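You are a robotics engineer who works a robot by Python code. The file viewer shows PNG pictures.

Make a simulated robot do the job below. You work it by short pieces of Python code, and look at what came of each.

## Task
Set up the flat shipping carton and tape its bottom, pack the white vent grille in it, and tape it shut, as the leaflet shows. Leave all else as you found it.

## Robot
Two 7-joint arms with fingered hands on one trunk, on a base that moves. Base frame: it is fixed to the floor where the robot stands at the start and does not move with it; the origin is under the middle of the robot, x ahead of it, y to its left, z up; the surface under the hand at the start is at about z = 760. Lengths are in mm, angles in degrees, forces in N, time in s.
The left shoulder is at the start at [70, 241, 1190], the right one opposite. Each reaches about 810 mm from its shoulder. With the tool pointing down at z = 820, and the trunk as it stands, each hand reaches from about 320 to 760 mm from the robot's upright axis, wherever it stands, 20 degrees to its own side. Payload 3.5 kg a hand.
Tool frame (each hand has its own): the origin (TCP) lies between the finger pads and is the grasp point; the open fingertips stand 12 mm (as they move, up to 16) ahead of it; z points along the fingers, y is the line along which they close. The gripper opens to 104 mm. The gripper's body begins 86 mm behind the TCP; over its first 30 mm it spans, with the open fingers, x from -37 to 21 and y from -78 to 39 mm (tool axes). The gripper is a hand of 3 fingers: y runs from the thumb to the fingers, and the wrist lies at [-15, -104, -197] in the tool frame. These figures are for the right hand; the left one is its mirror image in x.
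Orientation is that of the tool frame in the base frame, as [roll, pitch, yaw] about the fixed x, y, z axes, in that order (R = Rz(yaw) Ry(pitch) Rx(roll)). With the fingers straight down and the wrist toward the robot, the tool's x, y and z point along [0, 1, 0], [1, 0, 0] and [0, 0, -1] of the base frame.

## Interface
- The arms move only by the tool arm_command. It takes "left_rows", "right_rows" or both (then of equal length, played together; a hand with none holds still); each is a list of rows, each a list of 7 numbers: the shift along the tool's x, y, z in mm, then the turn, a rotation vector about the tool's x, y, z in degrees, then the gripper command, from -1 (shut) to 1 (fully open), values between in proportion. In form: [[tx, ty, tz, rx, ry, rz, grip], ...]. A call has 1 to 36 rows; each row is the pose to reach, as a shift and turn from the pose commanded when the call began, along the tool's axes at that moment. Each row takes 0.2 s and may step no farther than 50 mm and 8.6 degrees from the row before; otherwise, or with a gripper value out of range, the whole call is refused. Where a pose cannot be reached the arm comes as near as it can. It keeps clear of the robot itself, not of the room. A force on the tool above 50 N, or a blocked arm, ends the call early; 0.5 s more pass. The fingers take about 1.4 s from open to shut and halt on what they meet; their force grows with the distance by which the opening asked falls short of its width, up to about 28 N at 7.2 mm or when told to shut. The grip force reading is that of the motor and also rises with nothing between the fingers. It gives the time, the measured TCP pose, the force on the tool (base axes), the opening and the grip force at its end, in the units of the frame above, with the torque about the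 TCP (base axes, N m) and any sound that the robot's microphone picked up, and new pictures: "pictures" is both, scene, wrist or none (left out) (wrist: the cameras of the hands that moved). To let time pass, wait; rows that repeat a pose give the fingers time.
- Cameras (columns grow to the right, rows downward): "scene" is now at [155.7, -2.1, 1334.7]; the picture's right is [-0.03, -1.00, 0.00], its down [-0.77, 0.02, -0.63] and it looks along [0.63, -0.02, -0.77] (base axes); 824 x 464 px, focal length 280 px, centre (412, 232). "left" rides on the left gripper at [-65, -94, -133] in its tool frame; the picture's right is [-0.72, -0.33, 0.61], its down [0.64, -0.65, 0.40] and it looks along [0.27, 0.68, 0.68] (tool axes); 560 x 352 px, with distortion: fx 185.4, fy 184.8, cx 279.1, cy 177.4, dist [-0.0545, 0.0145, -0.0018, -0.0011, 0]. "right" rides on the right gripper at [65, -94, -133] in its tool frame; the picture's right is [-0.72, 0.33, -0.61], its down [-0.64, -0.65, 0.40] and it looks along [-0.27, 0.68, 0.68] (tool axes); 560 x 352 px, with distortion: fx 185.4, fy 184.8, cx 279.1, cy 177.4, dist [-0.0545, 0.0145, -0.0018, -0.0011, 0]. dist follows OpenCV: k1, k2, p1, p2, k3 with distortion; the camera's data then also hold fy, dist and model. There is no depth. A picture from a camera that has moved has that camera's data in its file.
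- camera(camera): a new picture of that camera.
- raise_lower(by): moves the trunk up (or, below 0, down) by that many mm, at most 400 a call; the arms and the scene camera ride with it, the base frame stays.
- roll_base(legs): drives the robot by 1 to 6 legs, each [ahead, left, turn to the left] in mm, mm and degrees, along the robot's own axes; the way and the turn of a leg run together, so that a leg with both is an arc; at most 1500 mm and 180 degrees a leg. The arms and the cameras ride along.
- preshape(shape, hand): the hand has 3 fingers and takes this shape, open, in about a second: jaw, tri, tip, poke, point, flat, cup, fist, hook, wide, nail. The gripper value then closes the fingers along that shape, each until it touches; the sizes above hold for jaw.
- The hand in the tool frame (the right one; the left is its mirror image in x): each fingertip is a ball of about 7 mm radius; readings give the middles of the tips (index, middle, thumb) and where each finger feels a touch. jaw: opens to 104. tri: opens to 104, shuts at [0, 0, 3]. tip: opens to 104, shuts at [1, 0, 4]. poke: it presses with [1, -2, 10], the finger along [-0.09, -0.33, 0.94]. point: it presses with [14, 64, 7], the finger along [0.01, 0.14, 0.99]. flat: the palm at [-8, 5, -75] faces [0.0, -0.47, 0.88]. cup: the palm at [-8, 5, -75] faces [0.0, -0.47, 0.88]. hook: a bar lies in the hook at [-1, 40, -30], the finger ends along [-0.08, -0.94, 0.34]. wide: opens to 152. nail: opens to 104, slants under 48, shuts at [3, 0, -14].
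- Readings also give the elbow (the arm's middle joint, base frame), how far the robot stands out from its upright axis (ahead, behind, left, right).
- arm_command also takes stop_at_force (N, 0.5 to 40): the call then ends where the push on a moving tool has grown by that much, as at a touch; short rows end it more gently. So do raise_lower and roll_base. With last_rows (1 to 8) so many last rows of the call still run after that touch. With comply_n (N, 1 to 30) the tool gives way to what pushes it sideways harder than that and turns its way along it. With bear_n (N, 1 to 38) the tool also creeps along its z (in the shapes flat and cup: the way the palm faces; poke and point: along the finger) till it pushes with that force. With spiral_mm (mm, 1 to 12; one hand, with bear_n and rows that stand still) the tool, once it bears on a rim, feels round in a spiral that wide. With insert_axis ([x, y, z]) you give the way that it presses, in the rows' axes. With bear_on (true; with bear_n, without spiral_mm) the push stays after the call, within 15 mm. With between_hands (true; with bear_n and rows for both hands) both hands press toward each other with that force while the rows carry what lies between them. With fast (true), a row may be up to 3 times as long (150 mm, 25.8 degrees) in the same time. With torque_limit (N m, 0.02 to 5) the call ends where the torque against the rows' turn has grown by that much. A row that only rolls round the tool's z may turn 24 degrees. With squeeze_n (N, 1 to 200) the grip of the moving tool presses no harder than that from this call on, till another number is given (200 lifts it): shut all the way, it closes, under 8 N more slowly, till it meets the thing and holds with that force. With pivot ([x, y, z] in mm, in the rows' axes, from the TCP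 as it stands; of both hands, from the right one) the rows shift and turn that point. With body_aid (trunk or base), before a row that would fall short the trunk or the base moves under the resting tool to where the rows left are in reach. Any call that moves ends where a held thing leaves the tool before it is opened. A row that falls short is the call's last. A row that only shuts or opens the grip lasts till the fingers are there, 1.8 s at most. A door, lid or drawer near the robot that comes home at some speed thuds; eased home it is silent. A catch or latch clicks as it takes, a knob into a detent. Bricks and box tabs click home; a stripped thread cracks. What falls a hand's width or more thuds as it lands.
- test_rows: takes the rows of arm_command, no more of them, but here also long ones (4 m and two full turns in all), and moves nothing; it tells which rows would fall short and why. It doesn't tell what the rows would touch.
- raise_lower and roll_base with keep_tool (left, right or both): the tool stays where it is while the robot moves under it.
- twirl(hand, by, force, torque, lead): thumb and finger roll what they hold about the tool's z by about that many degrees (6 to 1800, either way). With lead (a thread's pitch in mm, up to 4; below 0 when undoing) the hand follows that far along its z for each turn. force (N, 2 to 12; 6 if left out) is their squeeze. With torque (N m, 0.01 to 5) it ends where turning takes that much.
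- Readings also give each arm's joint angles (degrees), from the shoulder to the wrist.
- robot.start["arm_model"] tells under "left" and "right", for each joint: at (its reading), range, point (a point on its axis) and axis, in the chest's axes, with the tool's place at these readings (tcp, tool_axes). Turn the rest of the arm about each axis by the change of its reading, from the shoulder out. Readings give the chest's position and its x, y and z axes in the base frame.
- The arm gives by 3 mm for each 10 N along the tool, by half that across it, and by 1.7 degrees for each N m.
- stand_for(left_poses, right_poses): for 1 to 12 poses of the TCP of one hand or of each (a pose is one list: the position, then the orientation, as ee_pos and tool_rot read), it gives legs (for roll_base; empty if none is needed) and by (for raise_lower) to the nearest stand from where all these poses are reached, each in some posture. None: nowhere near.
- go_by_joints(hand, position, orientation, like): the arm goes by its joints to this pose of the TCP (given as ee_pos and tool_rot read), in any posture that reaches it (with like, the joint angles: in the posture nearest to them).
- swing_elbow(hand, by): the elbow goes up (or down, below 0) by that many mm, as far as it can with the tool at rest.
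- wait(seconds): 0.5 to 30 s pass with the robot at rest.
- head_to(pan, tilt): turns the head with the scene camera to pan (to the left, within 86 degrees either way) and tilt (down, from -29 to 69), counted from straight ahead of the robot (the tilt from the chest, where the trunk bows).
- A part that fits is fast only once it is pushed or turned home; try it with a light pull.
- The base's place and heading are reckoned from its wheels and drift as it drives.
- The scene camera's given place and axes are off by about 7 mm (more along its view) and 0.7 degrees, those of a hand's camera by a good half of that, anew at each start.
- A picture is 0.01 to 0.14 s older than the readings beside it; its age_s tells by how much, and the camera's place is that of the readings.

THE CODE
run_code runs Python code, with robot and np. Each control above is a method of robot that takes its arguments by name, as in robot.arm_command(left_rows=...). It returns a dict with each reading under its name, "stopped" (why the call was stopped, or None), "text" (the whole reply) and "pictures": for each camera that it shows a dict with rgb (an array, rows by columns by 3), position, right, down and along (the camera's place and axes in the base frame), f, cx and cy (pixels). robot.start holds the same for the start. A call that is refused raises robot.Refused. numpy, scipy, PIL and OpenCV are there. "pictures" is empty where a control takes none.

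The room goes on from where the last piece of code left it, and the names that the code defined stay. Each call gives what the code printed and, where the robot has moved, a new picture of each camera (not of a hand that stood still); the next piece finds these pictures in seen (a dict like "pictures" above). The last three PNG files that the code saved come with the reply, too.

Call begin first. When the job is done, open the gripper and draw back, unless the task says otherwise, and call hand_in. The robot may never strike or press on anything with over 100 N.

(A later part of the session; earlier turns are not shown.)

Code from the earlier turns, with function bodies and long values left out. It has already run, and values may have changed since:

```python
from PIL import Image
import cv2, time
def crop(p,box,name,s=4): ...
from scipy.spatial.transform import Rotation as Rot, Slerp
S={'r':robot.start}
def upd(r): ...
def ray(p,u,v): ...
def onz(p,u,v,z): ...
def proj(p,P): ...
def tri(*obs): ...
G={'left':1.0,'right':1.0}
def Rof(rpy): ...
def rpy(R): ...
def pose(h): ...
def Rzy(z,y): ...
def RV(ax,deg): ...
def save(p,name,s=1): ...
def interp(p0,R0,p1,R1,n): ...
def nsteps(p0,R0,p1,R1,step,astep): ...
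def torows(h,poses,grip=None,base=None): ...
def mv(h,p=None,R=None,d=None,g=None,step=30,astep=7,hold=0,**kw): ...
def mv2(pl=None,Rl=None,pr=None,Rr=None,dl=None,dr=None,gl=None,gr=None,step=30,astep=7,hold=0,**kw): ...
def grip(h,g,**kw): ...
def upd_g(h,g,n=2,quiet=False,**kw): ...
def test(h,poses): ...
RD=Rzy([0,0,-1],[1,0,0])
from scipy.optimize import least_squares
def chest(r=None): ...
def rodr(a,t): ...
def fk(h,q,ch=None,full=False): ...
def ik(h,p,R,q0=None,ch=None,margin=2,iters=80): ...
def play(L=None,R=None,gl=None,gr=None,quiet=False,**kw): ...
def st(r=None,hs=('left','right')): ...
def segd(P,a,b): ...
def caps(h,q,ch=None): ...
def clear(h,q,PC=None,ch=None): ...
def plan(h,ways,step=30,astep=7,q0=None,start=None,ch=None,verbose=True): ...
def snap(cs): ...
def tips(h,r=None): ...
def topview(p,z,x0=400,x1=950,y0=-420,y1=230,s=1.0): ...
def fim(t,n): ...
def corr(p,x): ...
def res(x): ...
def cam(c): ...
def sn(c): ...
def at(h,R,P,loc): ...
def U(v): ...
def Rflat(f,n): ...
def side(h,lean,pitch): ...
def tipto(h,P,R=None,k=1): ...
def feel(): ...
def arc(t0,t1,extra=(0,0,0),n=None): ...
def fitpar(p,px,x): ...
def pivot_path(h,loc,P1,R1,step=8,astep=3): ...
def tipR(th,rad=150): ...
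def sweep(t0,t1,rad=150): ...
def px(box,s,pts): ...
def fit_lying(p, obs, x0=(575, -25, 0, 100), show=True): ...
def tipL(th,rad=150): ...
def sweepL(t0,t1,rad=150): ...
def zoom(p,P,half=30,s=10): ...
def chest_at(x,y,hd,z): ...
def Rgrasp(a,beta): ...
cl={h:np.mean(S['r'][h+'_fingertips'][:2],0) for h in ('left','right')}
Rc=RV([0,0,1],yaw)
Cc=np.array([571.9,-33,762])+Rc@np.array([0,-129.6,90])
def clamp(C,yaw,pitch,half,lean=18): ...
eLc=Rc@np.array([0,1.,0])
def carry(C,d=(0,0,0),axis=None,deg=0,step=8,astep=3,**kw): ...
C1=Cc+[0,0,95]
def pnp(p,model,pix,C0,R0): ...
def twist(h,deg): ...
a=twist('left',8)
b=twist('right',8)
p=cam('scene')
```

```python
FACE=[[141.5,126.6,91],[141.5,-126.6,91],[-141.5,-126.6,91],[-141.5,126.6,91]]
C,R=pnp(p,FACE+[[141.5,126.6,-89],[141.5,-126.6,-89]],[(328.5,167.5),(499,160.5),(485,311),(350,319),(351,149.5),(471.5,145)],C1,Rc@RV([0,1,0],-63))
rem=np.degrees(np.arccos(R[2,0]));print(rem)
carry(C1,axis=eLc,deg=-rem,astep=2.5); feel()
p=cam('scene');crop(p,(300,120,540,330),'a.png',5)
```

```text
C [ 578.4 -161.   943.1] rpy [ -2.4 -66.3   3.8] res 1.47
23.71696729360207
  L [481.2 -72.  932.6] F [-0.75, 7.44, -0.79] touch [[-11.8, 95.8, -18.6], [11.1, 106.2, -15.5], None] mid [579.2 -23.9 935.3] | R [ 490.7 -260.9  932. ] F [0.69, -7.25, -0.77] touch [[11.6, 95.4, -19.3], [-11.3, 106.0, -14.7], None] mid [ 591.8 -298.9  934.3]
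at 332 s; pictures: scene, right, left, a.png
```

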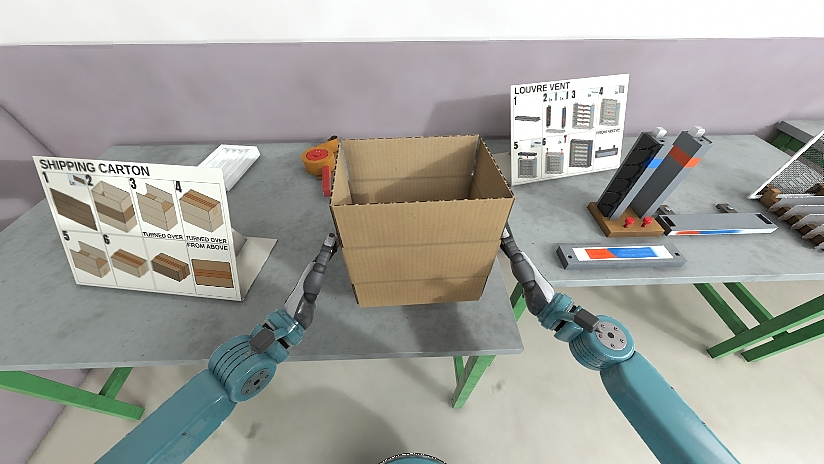

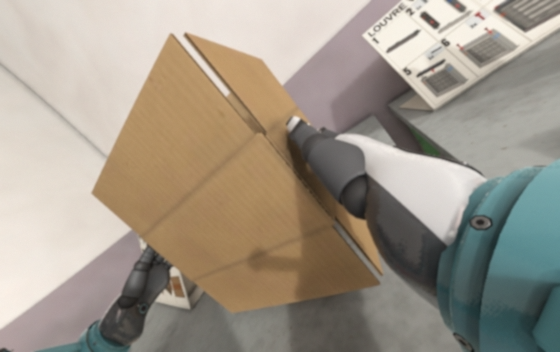

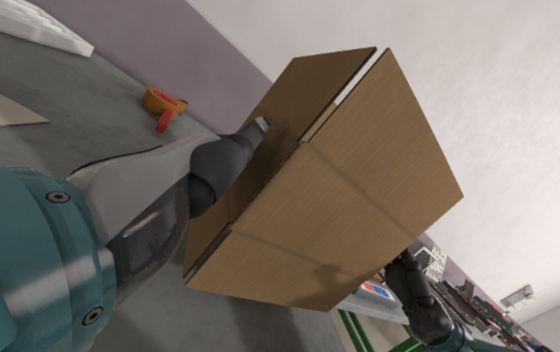

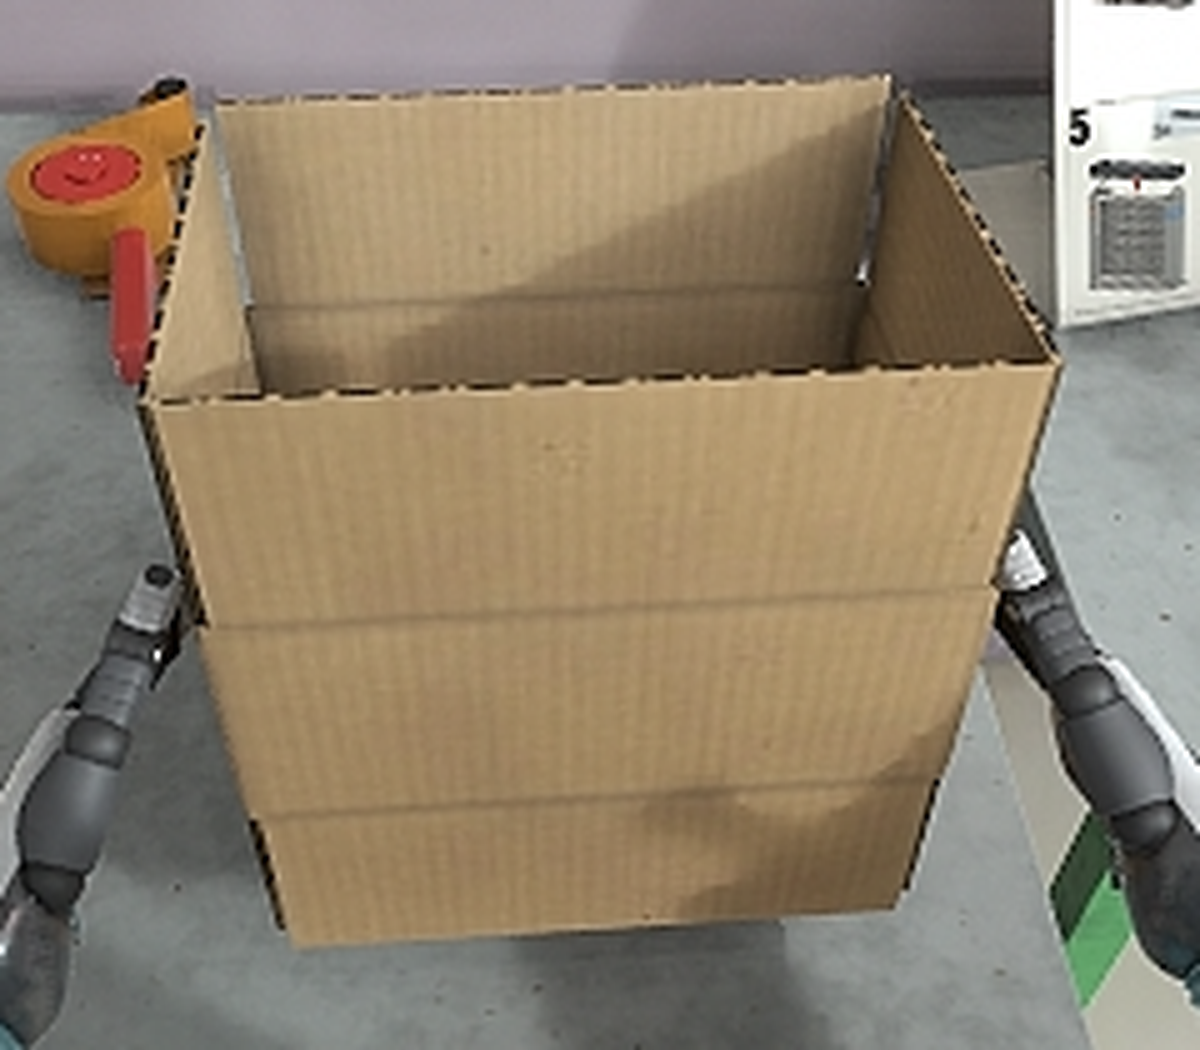

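```python
def fit_up(p,model,pix,C0,yaw0=0,free_tilt=True,z=None):
    model=np.array(model,float);pix=np.array(pix,float)
    def M(x):
        m=model.copy();m[:,1]+=m[:,0]*np.sin(np.radians(x[6]));m[:,0]*=np.cos(np.radians(x[6]))
        return x[:3]+m@Rof(x[3:6]).T
    w=0.01 if free_tilt else 10
    f=lambda x:np.r_[(proj(p,M(x))-pix).ravel(),x[3:5]*w,0 if z is None else (x[2]-z)]
    s=least_squares(f,np.r_[C0,0,0,yaw0,0]);print('C',s.x[:3].round(1),'rpy',s.x[3:6].round(1),'shear',s.x[6].round(1),'res',np.abs(s.fun).max().round(2));return s.x
UP6=[[-91,126.6,141.5],[-91,-126.6,141.5],[-91,-126.6,-141.5],[-91,126.6,-141.5],[89,126.6,141.5],[89,-126.6,141.5]]
xf=fit_up(p,UP6,px((300,120),5,[(162,404),(1052,364),(895,906),(297,947),(218,102),(890,77)]),C1,3)
```

```text
C [ 581.8 -163.3  944. ] rpy [0.1 3.7 3.6] shear 0.9 res 0.77
at 332 s; pictures: none, as the robot has not moved
```

```python
C1=xf[:3].copy()
carry(C1,axis=eLc,deg=-3.5,astep=2)
carry(C1,[0,0,-30],step=6); feel()
for k in range(6):
    carry(C1,[0,0,-3],step=1.5); r=feel()
    if r['left_mean force'][2]+r['right_mean force'][2]>0.3: break
mv2(dl=30*eLc,dr=-30*eLc,step=3,quiet=True)
p=cam('scene');crop(p,(300,130,540,340),'a.png',5)
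```

```text
L [482.2 -71.4 896.8] F [-0.31, 7.7, -0.46] touch [[-12.6, 96.0, -19.6], [9.5, 106.0, -15.6], None] mid [579.5 -22.8 905.9] | R [ 493.4 -262.2  895.2] F [0.22, -7.9, -0.95] touch [[11.7, 94.8, -17.9], [-9.9, 104.5, -14.7], None] mid [ 594.1 -299.3  904.2]
  L [481.4 -72.8 895. ] F [-0.57, 7.23, -0.35] touch [[-11.0, 95.1, -19.0], [10.5, 105.4, -14.2], None] mid [578.1 -25.3 902.9] | R [ 491.2 -262.4  892.7] F [0.19, -7.68, -0.93] touch [None, [-9.4, 106.1, -15.9], None] mid [ 592.4 -300.8  901.3]
  L [481.9 -72.2 889.7] F [-0.45, 7.78, -0.69] touch [[-11.4, 95.7, -19.6], [11.0, 104.8, -15.3], None] mid [579.4 -23.2 897.9] | R [ 492.5 -261.8  889.3] F [0.63, -8.06, -0.96] touch [[11.6, 93.7, -18.0], [-9.9, 104.7, -13.4], None] mid [ 592.9 -299.3  897.8]
  L [483.3 -71.9 887.9] F [-0.59, 7.88, -0.96] touch [[-12.9, 95.1, -18.6], [10.4, 104.8, -14.5], None] mid [580.8 -25.1 896.1] | R [ 491.  -262.9  887. ] F [0.5, -7.62, -0.74] touch [[11.8, 96.0, -19.2], [-10.2, 105.5, -16.0], None] mid [ 592.5 -301.7  896.5]
  L [483.4 -72.3 883.8] F [-0.79, 8.38, -0.27] touch [[-11.9, 95.3, -19.5], [10.4, 105.0, -14.5], None] mid [580.5 -24.5 893.2] | R [ 491.  -262.4  884.6] F [0.56, -8.55, -0.96] touch [None, [-10.4, 106.1, -15.0], None] mid [ 592.2 -300.9  894. ]
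  L [483.7 -73.4 882.2] F [-0.05, 8.59, 1.06] touch [[-12.1, 94.8, -19.3], [10.3, 105.1, -14.9], None] mid [580.8 -25.8 892.4] | R [ 492.5 -262.9  880.8] F [0.29, -8.75, 0.33] touch [[12.0, 95.1, -19.2], [-9.3, 104.8, -15.9], None] mid [ 593.2 -301.   891.2]
OFF right [-2.   6.3  0.5] 1.8
L [481.4, -45.4, 883.1] [107.3, 79.4, 31.7] F [0.3, 0.9, -0.7] T [0.0, 0.01, -0.01] w 0.1 gf 0.0 q [4, 40, -37, 104, 26, 18, 83]
R [492.1, -286.6, 881.3] [103.1, -79.2, 158.5] F [0.0, -0.1, -0.4] T [-0.01, 0.02, 0.0] w 96.0 gf 0.1 q [-2, 19, -4, 96, 122, -40, -24]
at 346 s; pictures: scene, right, left, a.png
```

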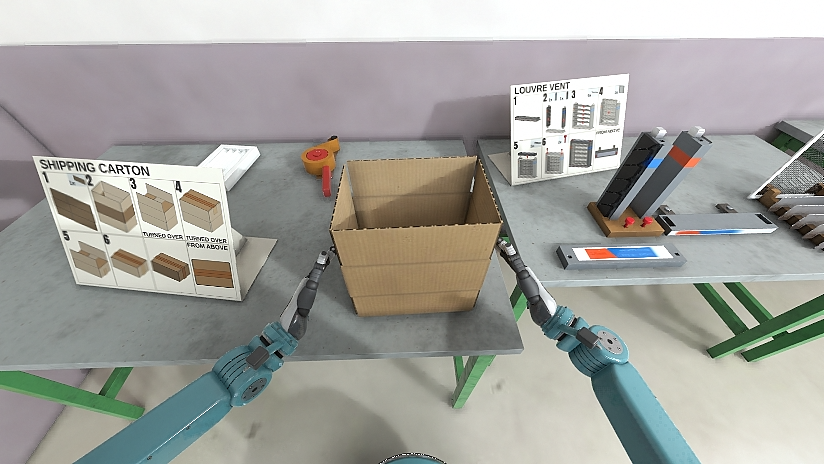

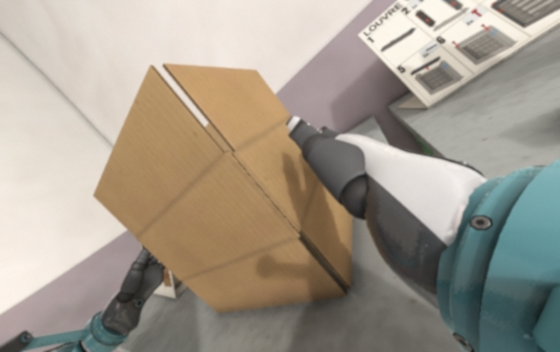

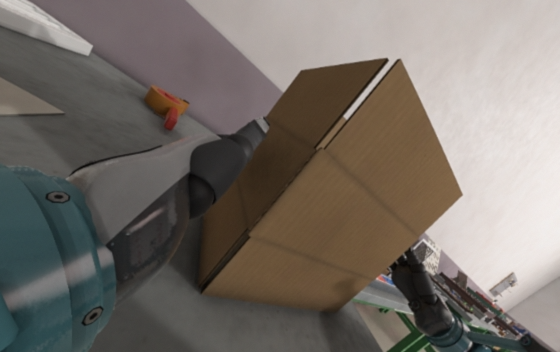

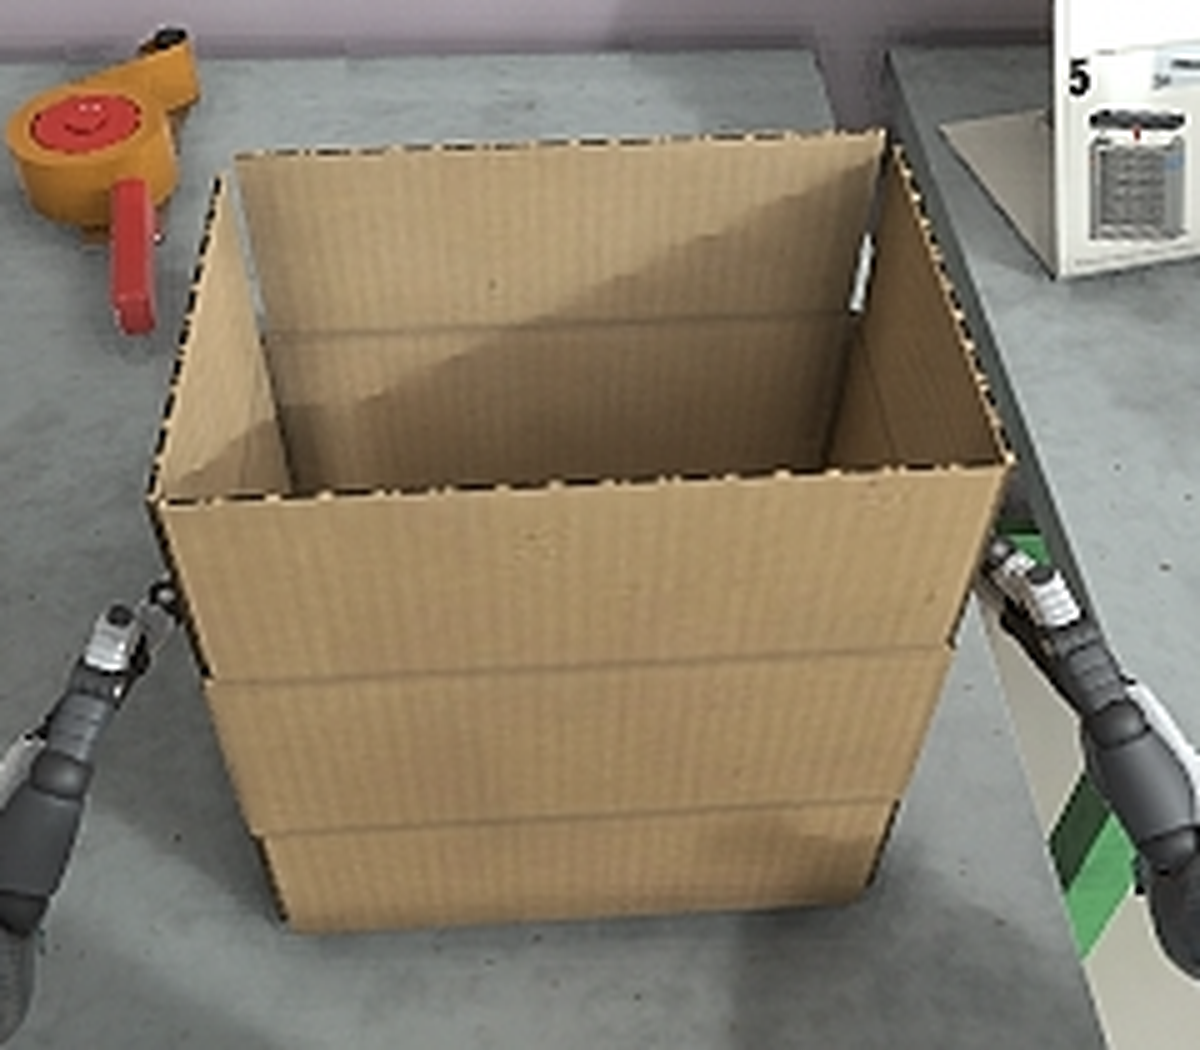

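```python
xf=fit_up(p,UP6,px((300,130),5,[(165,503),(1005,463),(862,901),(296,932),(236,157),(885,132)]),C1,3,free_tilt=False)
CB=xf[:3].copy();CB[2]=902;YAW=xf[5];Rc=RV([0,0,1],YAW)
def cw(v): return CB+Rc@np.array(v,float)
locs={'left':np.array([11,106,-19.]),'right':np.array([-11,107,-19.])}
def shortpose(h,phi,r=68,off=9,lean=35,pitch=20,hz=47.5,xo=0):
    s=1 if h=='left' else -1;t=np.radians(phi);R=Rc@side(h,lean,pitch)
    P=cw([xo,s*(130-r*np.sin(t)+off*np.cos(t)),hz+r*np.cos(t)+off*np.sin(t)])
    return P-R@locs[h],R
mv2(dl=35*eLc,dr=-35*eLc,step=10,quiet=True)
r=upd(robot.raise_lower(by=80)); st()
for h in ('left','right'):
    x=plan(h,[shortpose(h,0,off=60),shortpose(h,0),shortpose(h,45),shortpose(h,90),shortpose(h,120)])
```

```text
C [ 577.8 -160.8  902.2] rpy [-0.  0.  3.] shear -1.1 res 0.54
L [480.2, -12.1, 961.8] [107.3, 79.4, 31.7] F [0.0, 0.8, 0.8] T [-0.01, 0.03, -0.02] w 0.1 gf 0.1 q [6, 47, -42, 99, 33, 24, 83]
R [494.6, -323.6, 960.7] [103.1, -79.2, 158.5] F [-0.4, -0.2, -0.5] T [-0.01, -0.01, 0.02] w 96.0 gf 0.0 q [0, 11, 10, 89, 109, -55, -17]
  [ 550.   21. 1124.] q [ 61.  67. -65. 105. 123. -38. 107.] err 0.2 leaflet (164, 'palm')
  [ 552.  -30. 1124.] q [ 65.  61. -70. 108. 112. -33. 119.] err 0.2 leaflet (164, 'palm')
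  [ 555.  -80. 1110.] q [ 68.  54. -76. 108. 100. -28. 131.] err 0.2 leaflet (164, 'palm')
  [ 556. -107. 1065.] q [ 65.  49. -79. 104.  95. -23. 131.] err 0.2 leaflet (164, 'palm')
  [ 556. -102. 1030.] q [ 60.  47. -78. 100. 100. -22. 122.] err 0.2 leaflet (164, 'palm')
  [ 568. -345. 1125.] q [ 37.  41. -14.  91.  99. -78. 107.] err 0.0 leaflet (543, 'fing')
  [ 566. -294. 1125.] q [ 38.  37. -18.  96.  94. -73. 113.] err 0.0 leaflet (497, 'fing')
  [ 563. -243. 1111.] q [ 38.  33. -23.  99.  88. -69. 118.] err 0.0 leaflet (446, 'fing')
  [ 562. -217. 1066.] q [ 34.  29. -26.  96.  84. -65. 114.] err 0.0 leaflet (419, 'fing')
  [ 562. -222. 1031.] q [ 32.  28. -26.  92.  85. -63. 108.] err 0.0 leaflet (419, 'fing')
at 349 s; pictures: scene, right, left
```

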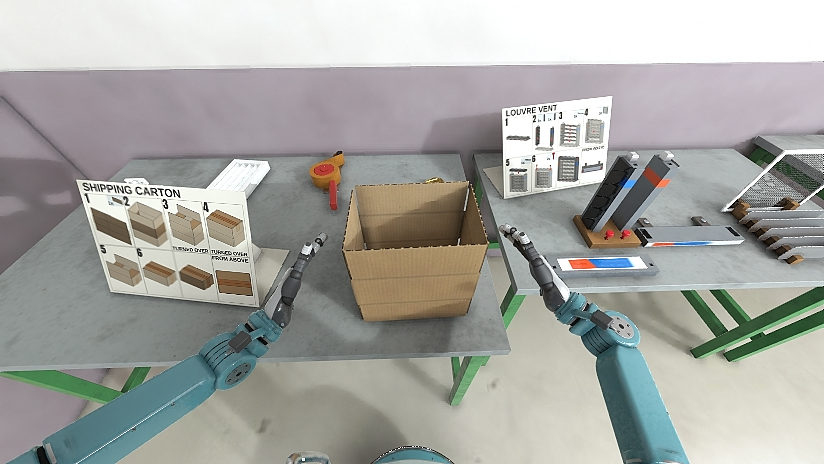

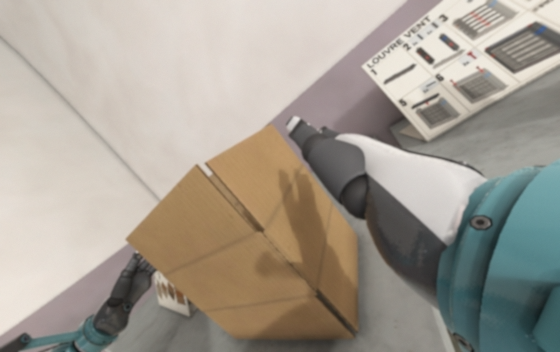

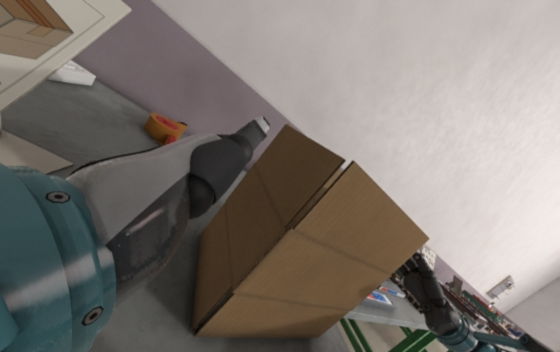

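```python
def tpath(h,P,R,n,loc=None):
    loc=locs[h] if loc is None else np.array(loc,float);p0,R0=pose(h)
    return [(pp-RR@loc,RR) for pp,RR in interp(p0+R0@loc,R0,P+R@loc,R,n)]
def go2(a,b,step=15,astep=4,ll=None,lr=None,**kw):
    n=max(nsteps(*pose('left'),*a,step,astep),nsteps(*pose('right'),*b,step,astep));kw.setdefault('quiet',True)
    return play(L=tpath('left',*a,n,ll),R=tpath('right',*b,n,lr),**kw)
go2(shortpose('left',0,off=60),shortpose('right',0,off=60))
go2(shortpose('left',0,off=14),shortpose('right',0,off=14),step=8); feel()
def foldshort(a,b,**kw):
    ph=np.linspace(a,b,int(abs(b-a)/3.5)+2)[1:]
    return play(L=[shortpose('left',t,**kw) for t in ph],R=[shortpose('right',t,**kw) for t in ph],quiet=True)
foldshort(-4,45); feel()
```

```text
L [ 552.7  -24.4 1125.1] F [0.18, 0.0, -0.23] touch None mid [ 571.9  -17.  1018.4] | R [ 565.8 -298.3 1123.9] F [0.1, 0.24, 0.45] touch None mid [ 585.1 -305.6 1016.9]
  L [ 555.   -77.4 1108.4] F [-0.53, 4.29, 1.58] touch [None, [14.4, 113.1, -16.2], None] mid [ 573.   -68.8 1003.5] | R [ 562.7 -247.  1112.7] F [0.84, -4.21, 1.68] touch [None, [-16.6, 114.1, -18.2], None] mid [ 582.  -254.2 1006.4]
at 360 s; pictures: scene, right, left
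```

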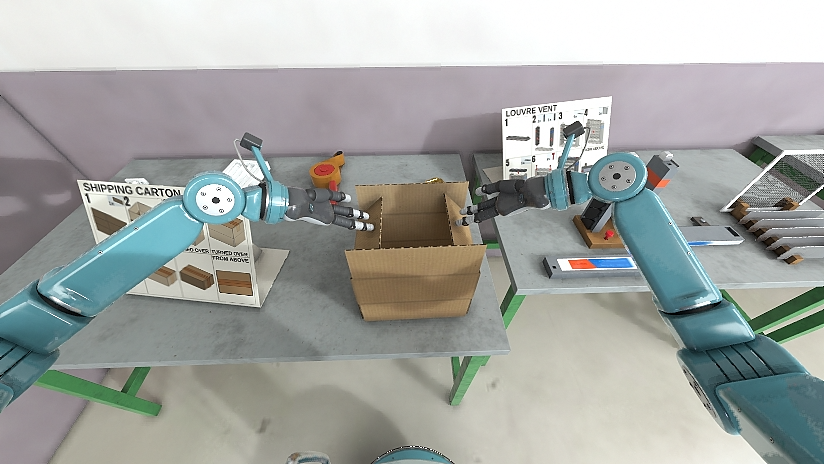

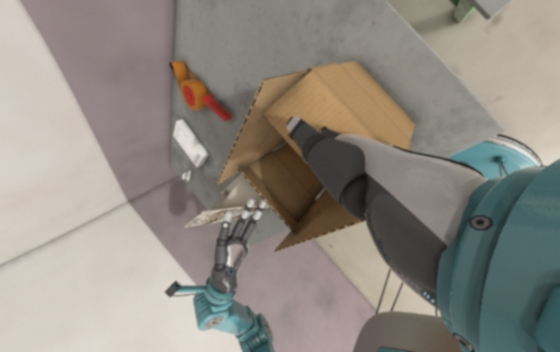

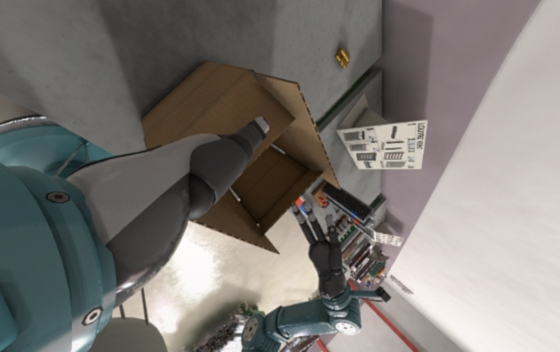

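```python
foldshort(45,90); feel()
foldshort(90,120); feel()
p=cam('scene');crop(p,(310,150,520,340),'a.png',5)
```

```text
L [ 557.1 -109.9 1067.2] F [0.34, 0.07, 2.48] touch [None, [15.8, 113.2, -18.8], None] mid [ 576.5 -105.2  962.3] | R [ 560.5 -212.2 1066.8] F [0.58, 0.43, 2.38] touch [None, [-16.2, 114.1, -19.0], None] mid [ 579.6 -217.6  959.7]
  L [ 554.2 -101.3 1028.5] F [0.61, -1.87, 2.22] touch [None, [16.0, 109.4, -25.2], None] mid [570.8 -94.6 922.6] | R [ 561.6 -221.1 1030.5] F [-0.29, 3.59, 3.86] touch [None, [-11.8, 103.7, -45.1], None] mid [ 580.3 -230.7  921.1]
at 367 s; pictures: scene, right, left, a.png
```

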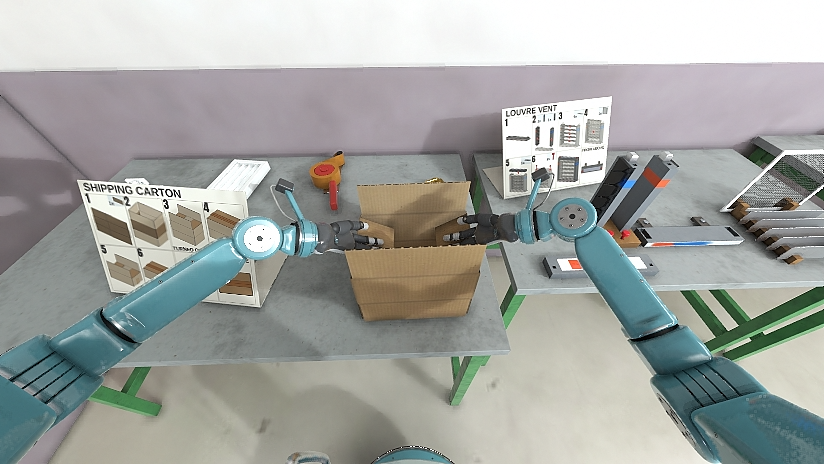

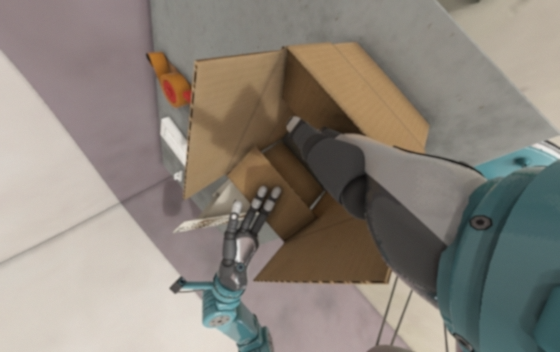

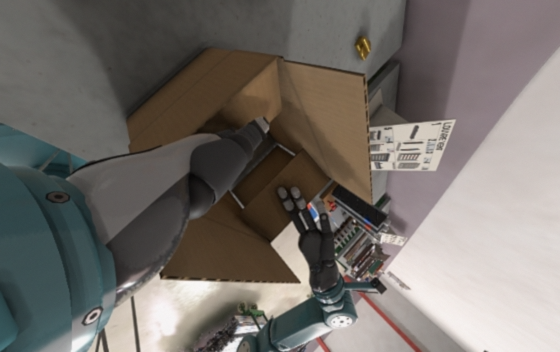

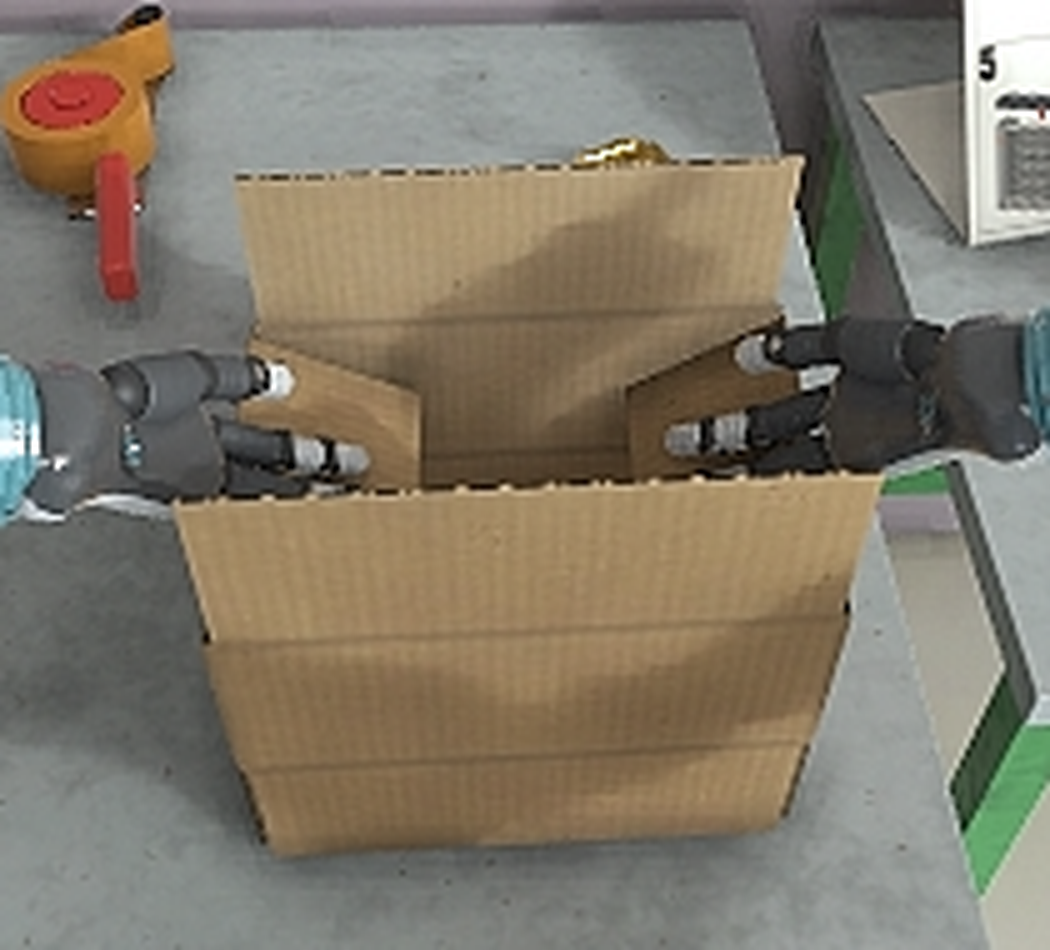

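```python
upd(robot.wait(seconds=1.5))
foldshort(120,80); feel()
mv2(dl=[0,10,60],dr=[0,-10,60],step=8,quiet=True)
upd(robot.wait(seconds=1))
def carton_lines(C,yaw,sl=0,sr=0,ln=0,lf=0,low=True,shear=0):
    Rz=RV([0,0,1],yaw) if yaw else np.eye(3);W=lambda v:C+Rz@np.array([v[0],v[1]+v[0]*np.sin(np.radians(shear)),v[2]],float);out=[]
    for s,ph in ((1,sl),(-1,sr)):
        t=np.radians(ph);e=(s*(130-89*np.sin(t)),47.5+89*np.cos(t))
        out.append([W((-86,s*130,47.5)),W((-86,*e)),W((86,*e)),W((86,s*130,47.5)),W((-86,s*130,47.5))])
    for s,ph in ((-1,ln),(1,lf)):
        t=np.radians(ph);ex,ez_=s*(90-90.5*np.sin(t)),51+90.5*np.cos(t)
        out.append([W((s*90,-126.6,51)),W((ex,-126.6,ez_)),W((ex,126.6,ez_)),W((s*90,126.6,51)),W((s*90,-126.6,51))])
    out.append([W((-91,-131,51)),W((-91,-131,-51)),W((-91,131,-51)),W((-91,131,51))])
    return out
def overlay(p,lines,box,s=5,name='a.png',col=(0,255,0)):
    im=cv2.resize(np.asarray(p['rgb'],np.uint8)[box[1]:box[3],box[0]:box[2]],None,fx=s,fy=s,interpolation=cv2.INTER_CUBIC).copy()
    for l in lines:
        l=np.array(l,float)
        if len(l)>1: l=np.concatenate([np.linspace(l[i],l[i+1],8) for i in range(len(l)-1)])
        uv=(proj(p,l)-box[:2]+.5)*s-.5
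        if len(l)==1: cv2.circle(im,tuple(int(a) for a in uv[0]),4,col,1)
        else: cv2.polylines(im,[np.round(uv).astype(np.int32)],False,col,1)
    if name: Image.fromarray(im).save(name)
    return im
p=cam('scene');_=overlay(p,carton_lines(CB,YAW,90,90,0,0),(310,150,520,340))
```

```text
L [ 555.4 -103.7 1075.3] F [0.16, 0.21, -0.21] touch None mid [573.9 -94.8 968.7] | R [ 560.3 -220.7 1076.1] F [-0.07, -0.02, -0.63] touch None mid [ 579.9 -227.6  970. ]
at 375 s; pictures: scene, right, left, a.png
```

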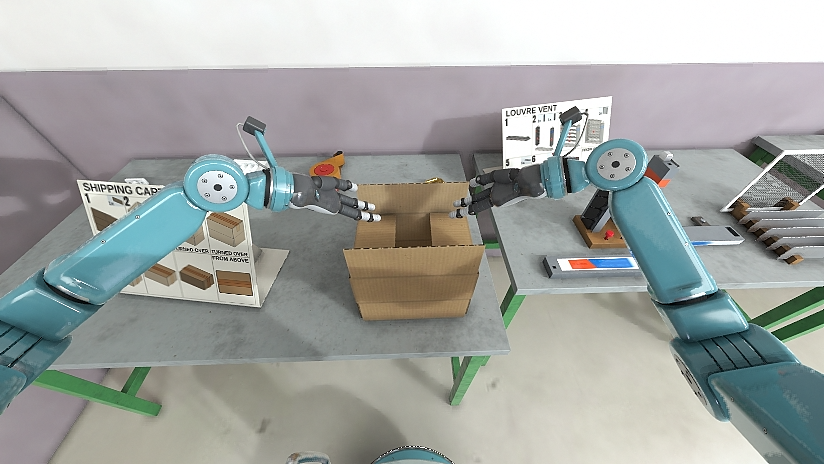

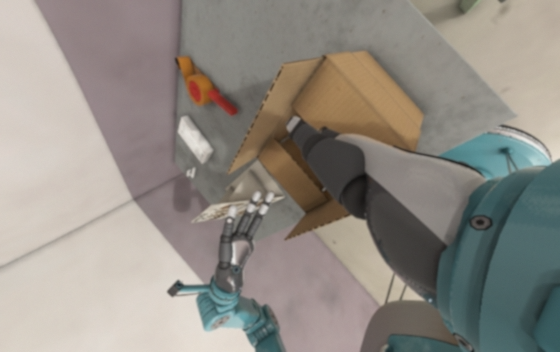

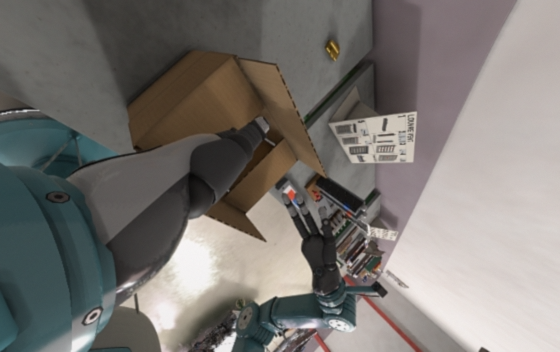

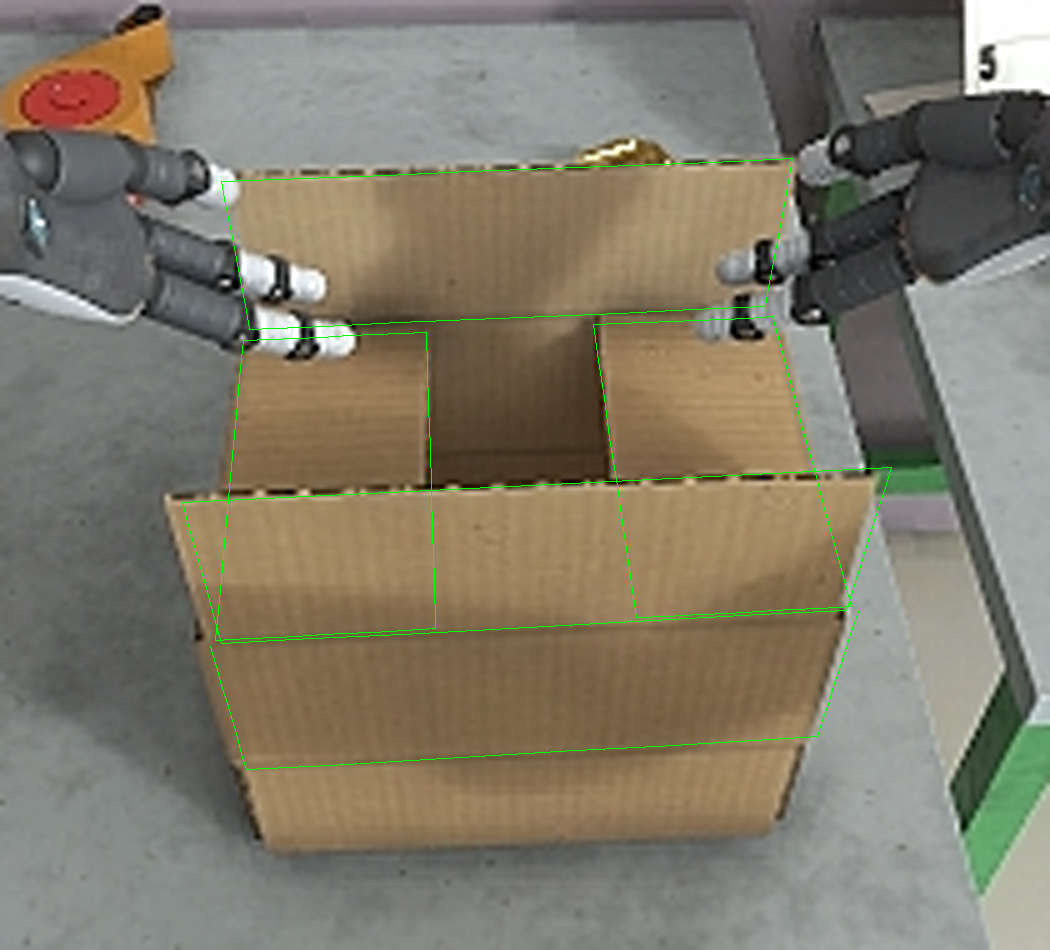

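```python
xf=fit_up(p,UP6,px((310,150),5,[(166,496),(872,478),(771,830),(268,852),(236,175),(795,158)]),CB,3,free_tilt=False)
CB=xf[:3].copy();CB[2]=902;YAW=xf[5];SH=xf[6]
def clampR(h,yaw,pitch,lean=18,tw=8):
    R=(RV([0,0,1],yaw) if yaw else np.eye(3))@(RV([0,1,0],-pitch) if pitch else np.eye(3))@side(h,lean,0)
    return R@RV([0,.883,.47],tw if h=='left' else -tw)
def clamp(C,yaw,pitch,half,lean=18,dx=0):
    Rz=RV([0,0,1],yaw) if yaw else np.eye(3);out=[]
    for h,s in (('left',1),('right',-1)):
        R=clampR(h,yaw,pitch,lean);out.append((np.array(C)+Rz@np.array([s*dx,s*half,0])-R@cl[h],R))
    return out
a=clamp(CB,0,20,140)
for h,(P,R) in zip(('left','right'),a): print(P+np.array(S['r'][h+'_fingertips'])@R.T)
C2=np.array([565,-195,902.])
seq=[clamp(CB+[0,0,120],YAW,20,175),clamp(CB,YAW,20,160),clamp(CB,YAW,20,137),clamp(C2,45,20,137),clamp(C2,45,20,165)]
x=plan('left',[s[0] for s in seq]);x=plan('right',[s[1] for s in seq])
seq=[clamp(C2,-45,20,125),clamp(C2,0,20,97)]
x=plan('left',[s[0] for s in seq]);x=plan('right',[s[1] for s in seq])
```

```text
C [ 579.4 -159.5  901. ] rpy [-0.   0.   1.7] shear -1.9 res 1.16
[[587.93 -18.24 910.92]
 [570.55 -18.83 892.83]
 [599.34  -7.32 962.37]]
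[[ 586.39 -299.7   912.43]
 [ 571.08 -297.85  893.9 ]
 [ 599.04 -309.91  963.52]]
  [ 533.  -24. 1109.] q [ 58.  52. -48. 105.  94. -67. 116.] err 0.0 leaflet (193, 'palm')
  [534. -39. 989.] q [ 47.  47. -53.  97.  87. -55. 107.] err 0.0 leaflet (159, 'wr')
  [534. -62. 989.] q [ 48.  44. -55.  98.  84. -55. 111.] err 0.0 leaflet (159, 'wr')
  [ 465. -155.  989.] q [ 14.  13. -46. 127.   0. -83. 170.] err 0.1 leaflet (159, 'wr')
  [ 446. -135.  989.] q [ 11.  16. -45. 133.   0. -83. 170.] err 0.1 leaflet (159, 'wr')
  [ 541. -296. 1109.] q [ 46.  39. -24.  98.  85. -87. 107.] err 0.0 leaflet (457, 'fing')
  [ 540. -281.  989.] q [ 35.  35. -28.  91.  79. -76.  95.] err 0.0 leaflet (457, 'fing')
  [ 540. -258.  989.] q [ 36.  33. -29.  92.  77. -75.  98.] err 0.0 leaflet (457, 'fing')
  [ 604. -294.  989.] q [  72.   13.  -42.   23.   82. -101.   34.] err 37.6 leaflet (457, 'fing')
  [ 623. -314.  989.] q [  73.   15.  -43.   23.   82. -101.   33.] err 54.1 leaflet (457, 'fing')
  [ 597. -104.  989.] q [ 74.   6. -61.  23. 101. -91.  41.] err 29.1 leaflet (126, 'fore')
  [ 523. -136.  989.] q [ 54.  37. -65.  99.  77. -51. 122.] err 29.1 leaflet (126, 'fore')
  [ 475. -225.  989.] q [ 12.  27. -36. 132.  14. -77. 169.] err 0.1 leaflet (442, 'fing')
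  [ 522. -252.  989.] q [ 37.  40. -38.  99.  79. -66. 105.] err 0.1 leaflet (442, 'fing')
at 375 s; pictures: none, as the robot has not moved
```

```python
Rc=RV([0,0,1],YAW)
mv2(dl=[0,40,60],dr=[0,-40,60],quiet=True)
upd(robot.preshape(shape='jaw',hand='right'));G['right']=1.0
Pn=cw([-90,3,120]);print(Pn)
def rotpath(P,R,C0,C1,deg,n):
    return [(C0+(C1-C0)*k/n+RV([0,0,1],deg*k/n)@(P-C0),RV([0,0,1],deg*k/n)@R) for k in range(1,n+1)]
C2=np.array([565,-195,902.])
Rn=Rc@RD
x=plan('left',[([480,150,1150],pose('left')[1])])
x=plan('right',[([520,-300,1150],RV([0,0,1],45)@RD),(Pn+[0,0,60],Rn),(Pn,Rn)]+rotpath(Pn,Rn,CB,C2,88,4))
```

```text
[ 489.39 -159.16 1022.  ]
  [ 480.  150. 1150.] q [  8.  89. -14. 105. 149. -51.  82.] err 0.1 leaflet (179, 'fing')
  [ 520. -300. 1150.] q [ 67.  38. -38. 112.  70. -92.  11.] err 0.0 leaflet (485, 'fing')
  [ 489. -159. 1082.] q [  66.   11.  -61.  114.   30. -113.   70.] err 0.0 leaflet (380, 'fing')
  [ 489. -159. 1022.] q [  61.   14.  -67.  113.   24. -106.   71.] err 0.0 leaflet (375, 'fing')
  [ 492. -202. 1022.] q [ 60.  29. -63. 119.  37. -88.  50.] err 0.0 leaflet (375, 'fing')
  [ 507. -240. 1022.] q [ 61.  39. -60. 114.  57. -71.  20.] err 0.0 leaflet (375, 'fing')
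  [ 532. -268. 1022.] q [ 64.  40. -59.  99.  80. -68. -18.] err 0.0 leaflet (375, 'fing')
  [ 562. -285. 1022.] q [ 69.  32. -59.  77.  95. -79. -54.] err 0.0 leaflet (375, 'fing')
at 377 s; pictures: scene, right, left
```

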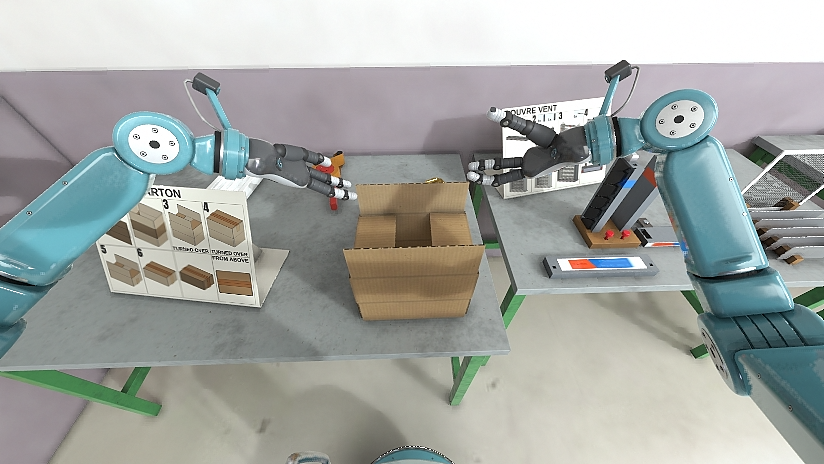

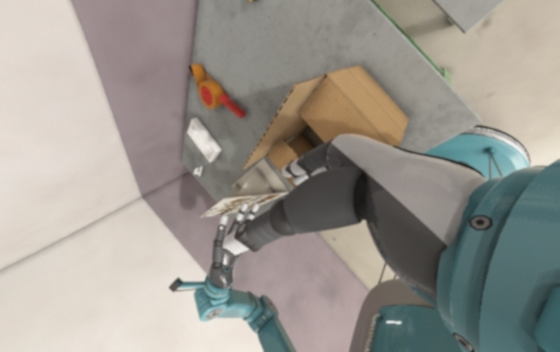

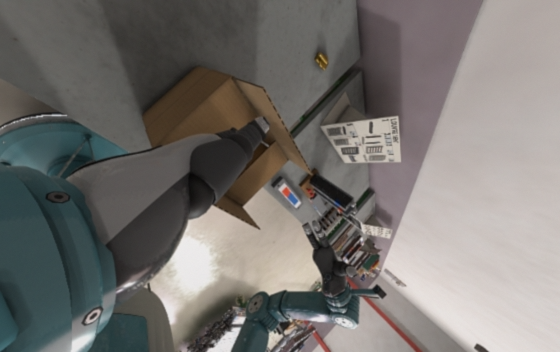

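```python
mv('left',[500,90,1150],quiet=True)
play(R=plan('right',[([520,-300,1150],RV([0,0,1],45)@RD),(Pn+[0,0,60],Rn)],verbose=False),gr=0.0,quiet=True)
mv('right',Pn,Rn,step=8,stop_at_force=3)
r=grip('right',-1,squeeze_n=14,n=3)
print(r['right_fingertips'])
```

```text
R [485.8, -159.5, 1018.3] [-179.4, 0.0, 91.7] F [-1.0, 0.0, 0.3] T [0.01, 0.03, -0.01] w 51.2 gf 0.1 q [68, 16, -75, 113, 32, -102, 80]
R [485.9, -159.5, 1018.2] [-179.4, 0.0, 91.8] F [-0.1, 1.3, -0.2] T [-0.07, -0.04, 0.02] w 0.0 gf 14.4 q [68, 16, -76, 113, 32, -102, 80]
   left_mean force : [0.03, -0.08, 0.11]
   right_mean force : [0.19, 0.01, -0.13]
   right_touch : [[5.4, 0.4, 3.3], [-11.8, 0.4, 4.8], [-0.1, -4.2, 2.8]]
[[5.9, 4.4, 2.8], [-10.3, 3.8, 5.7], [-0.3, -9.5, 2.8]]
at 391 s; pictures: scene, right, left
```

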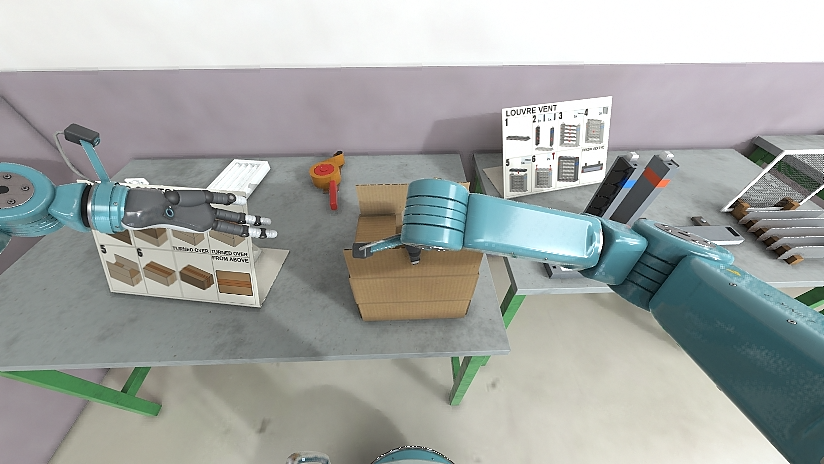

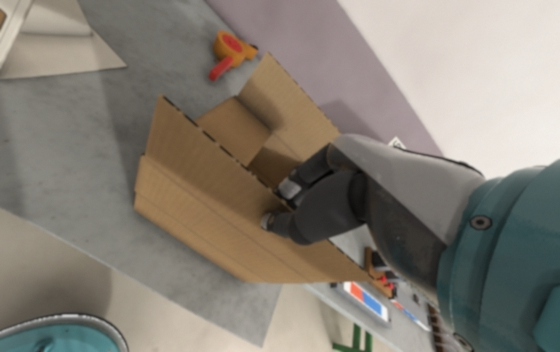

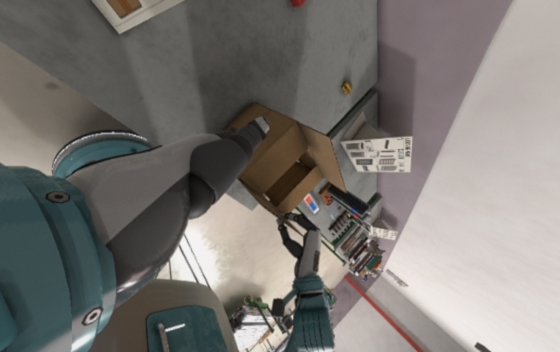

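```python
P,R=pose('right')
path=rotpath(P+[0,0,2],R,CB,C2,88,32)
play(R=path[:16]); pA=cam('scene'); crop(pA,(290,130,560,360),'a.png',3)
play(R=path[16:])
```

```text
R [505.3, -240.6, 1022.8] [-179.6, 0.4, 135.6] F [0.4, -0.6, -0.7] T [0.02, -0.01, -0.05] w 0.0 gf 13.9 q [70, 42, -72, 114, 59, -65, 25]
   right_touch : [[8.2, 0.8, 4.6], [-8.9, -1.9, 3.9], [0.1, -4.3, 3.5]]
R [562.4, -287.5, 1018.8] [-179.8, -0.6, 179.9] F [-0.9, 0.7, 1.8] T [0.01, 0.0, -0.05] w 0.0 gf 13.5 q [74, 34, -68, 76, 101, -74, -55]
   right_touch : [[8.1, 2.2, 3.9], [-9.0, -4.0, 3.1], [0.2, -3.1, 2.7]]
at 399 s; pictures: scene, right, a.png
```

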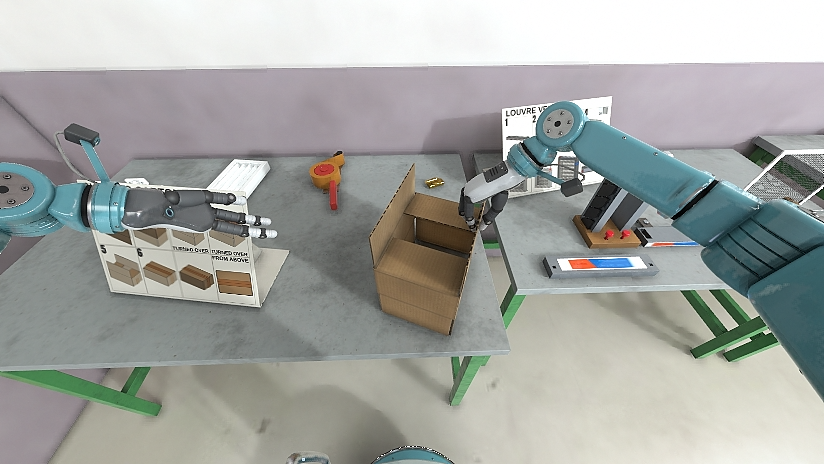

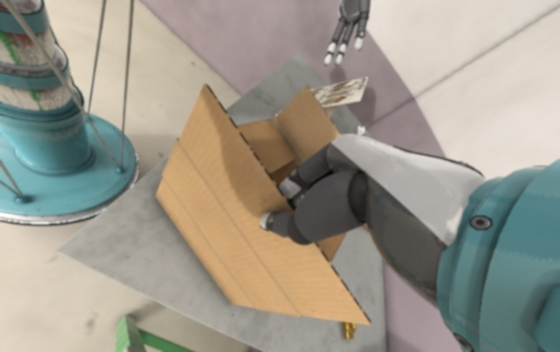

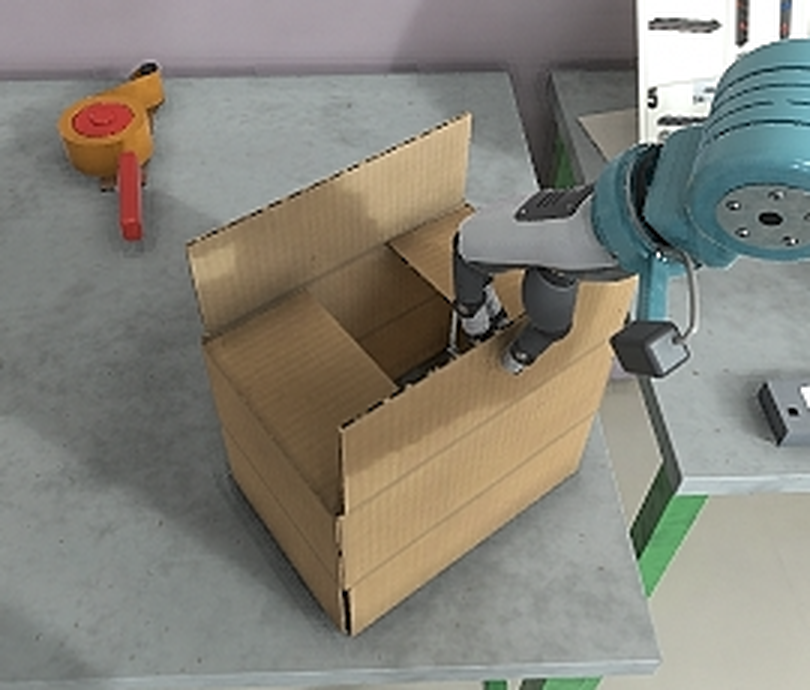

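```python
p=sn('scene');crop(p,(340,140,540,350),'a.png',5)
xf=fit_up(p,[[89,126.6,141.5],[89,-126.6,141.5],[89,126.6,-141.5],[-91,126.6,-141.5]],[(369.5,236),(414,163.5),(381,309),(450,335)],C2,70,free_tilt=False,z=902)
```

```text
C [ 596.3 -203.2  902. ] rpy [ 0.   0.  70.2] shear -2.5 res 1.17
at 399 s; pictures: a.png
```

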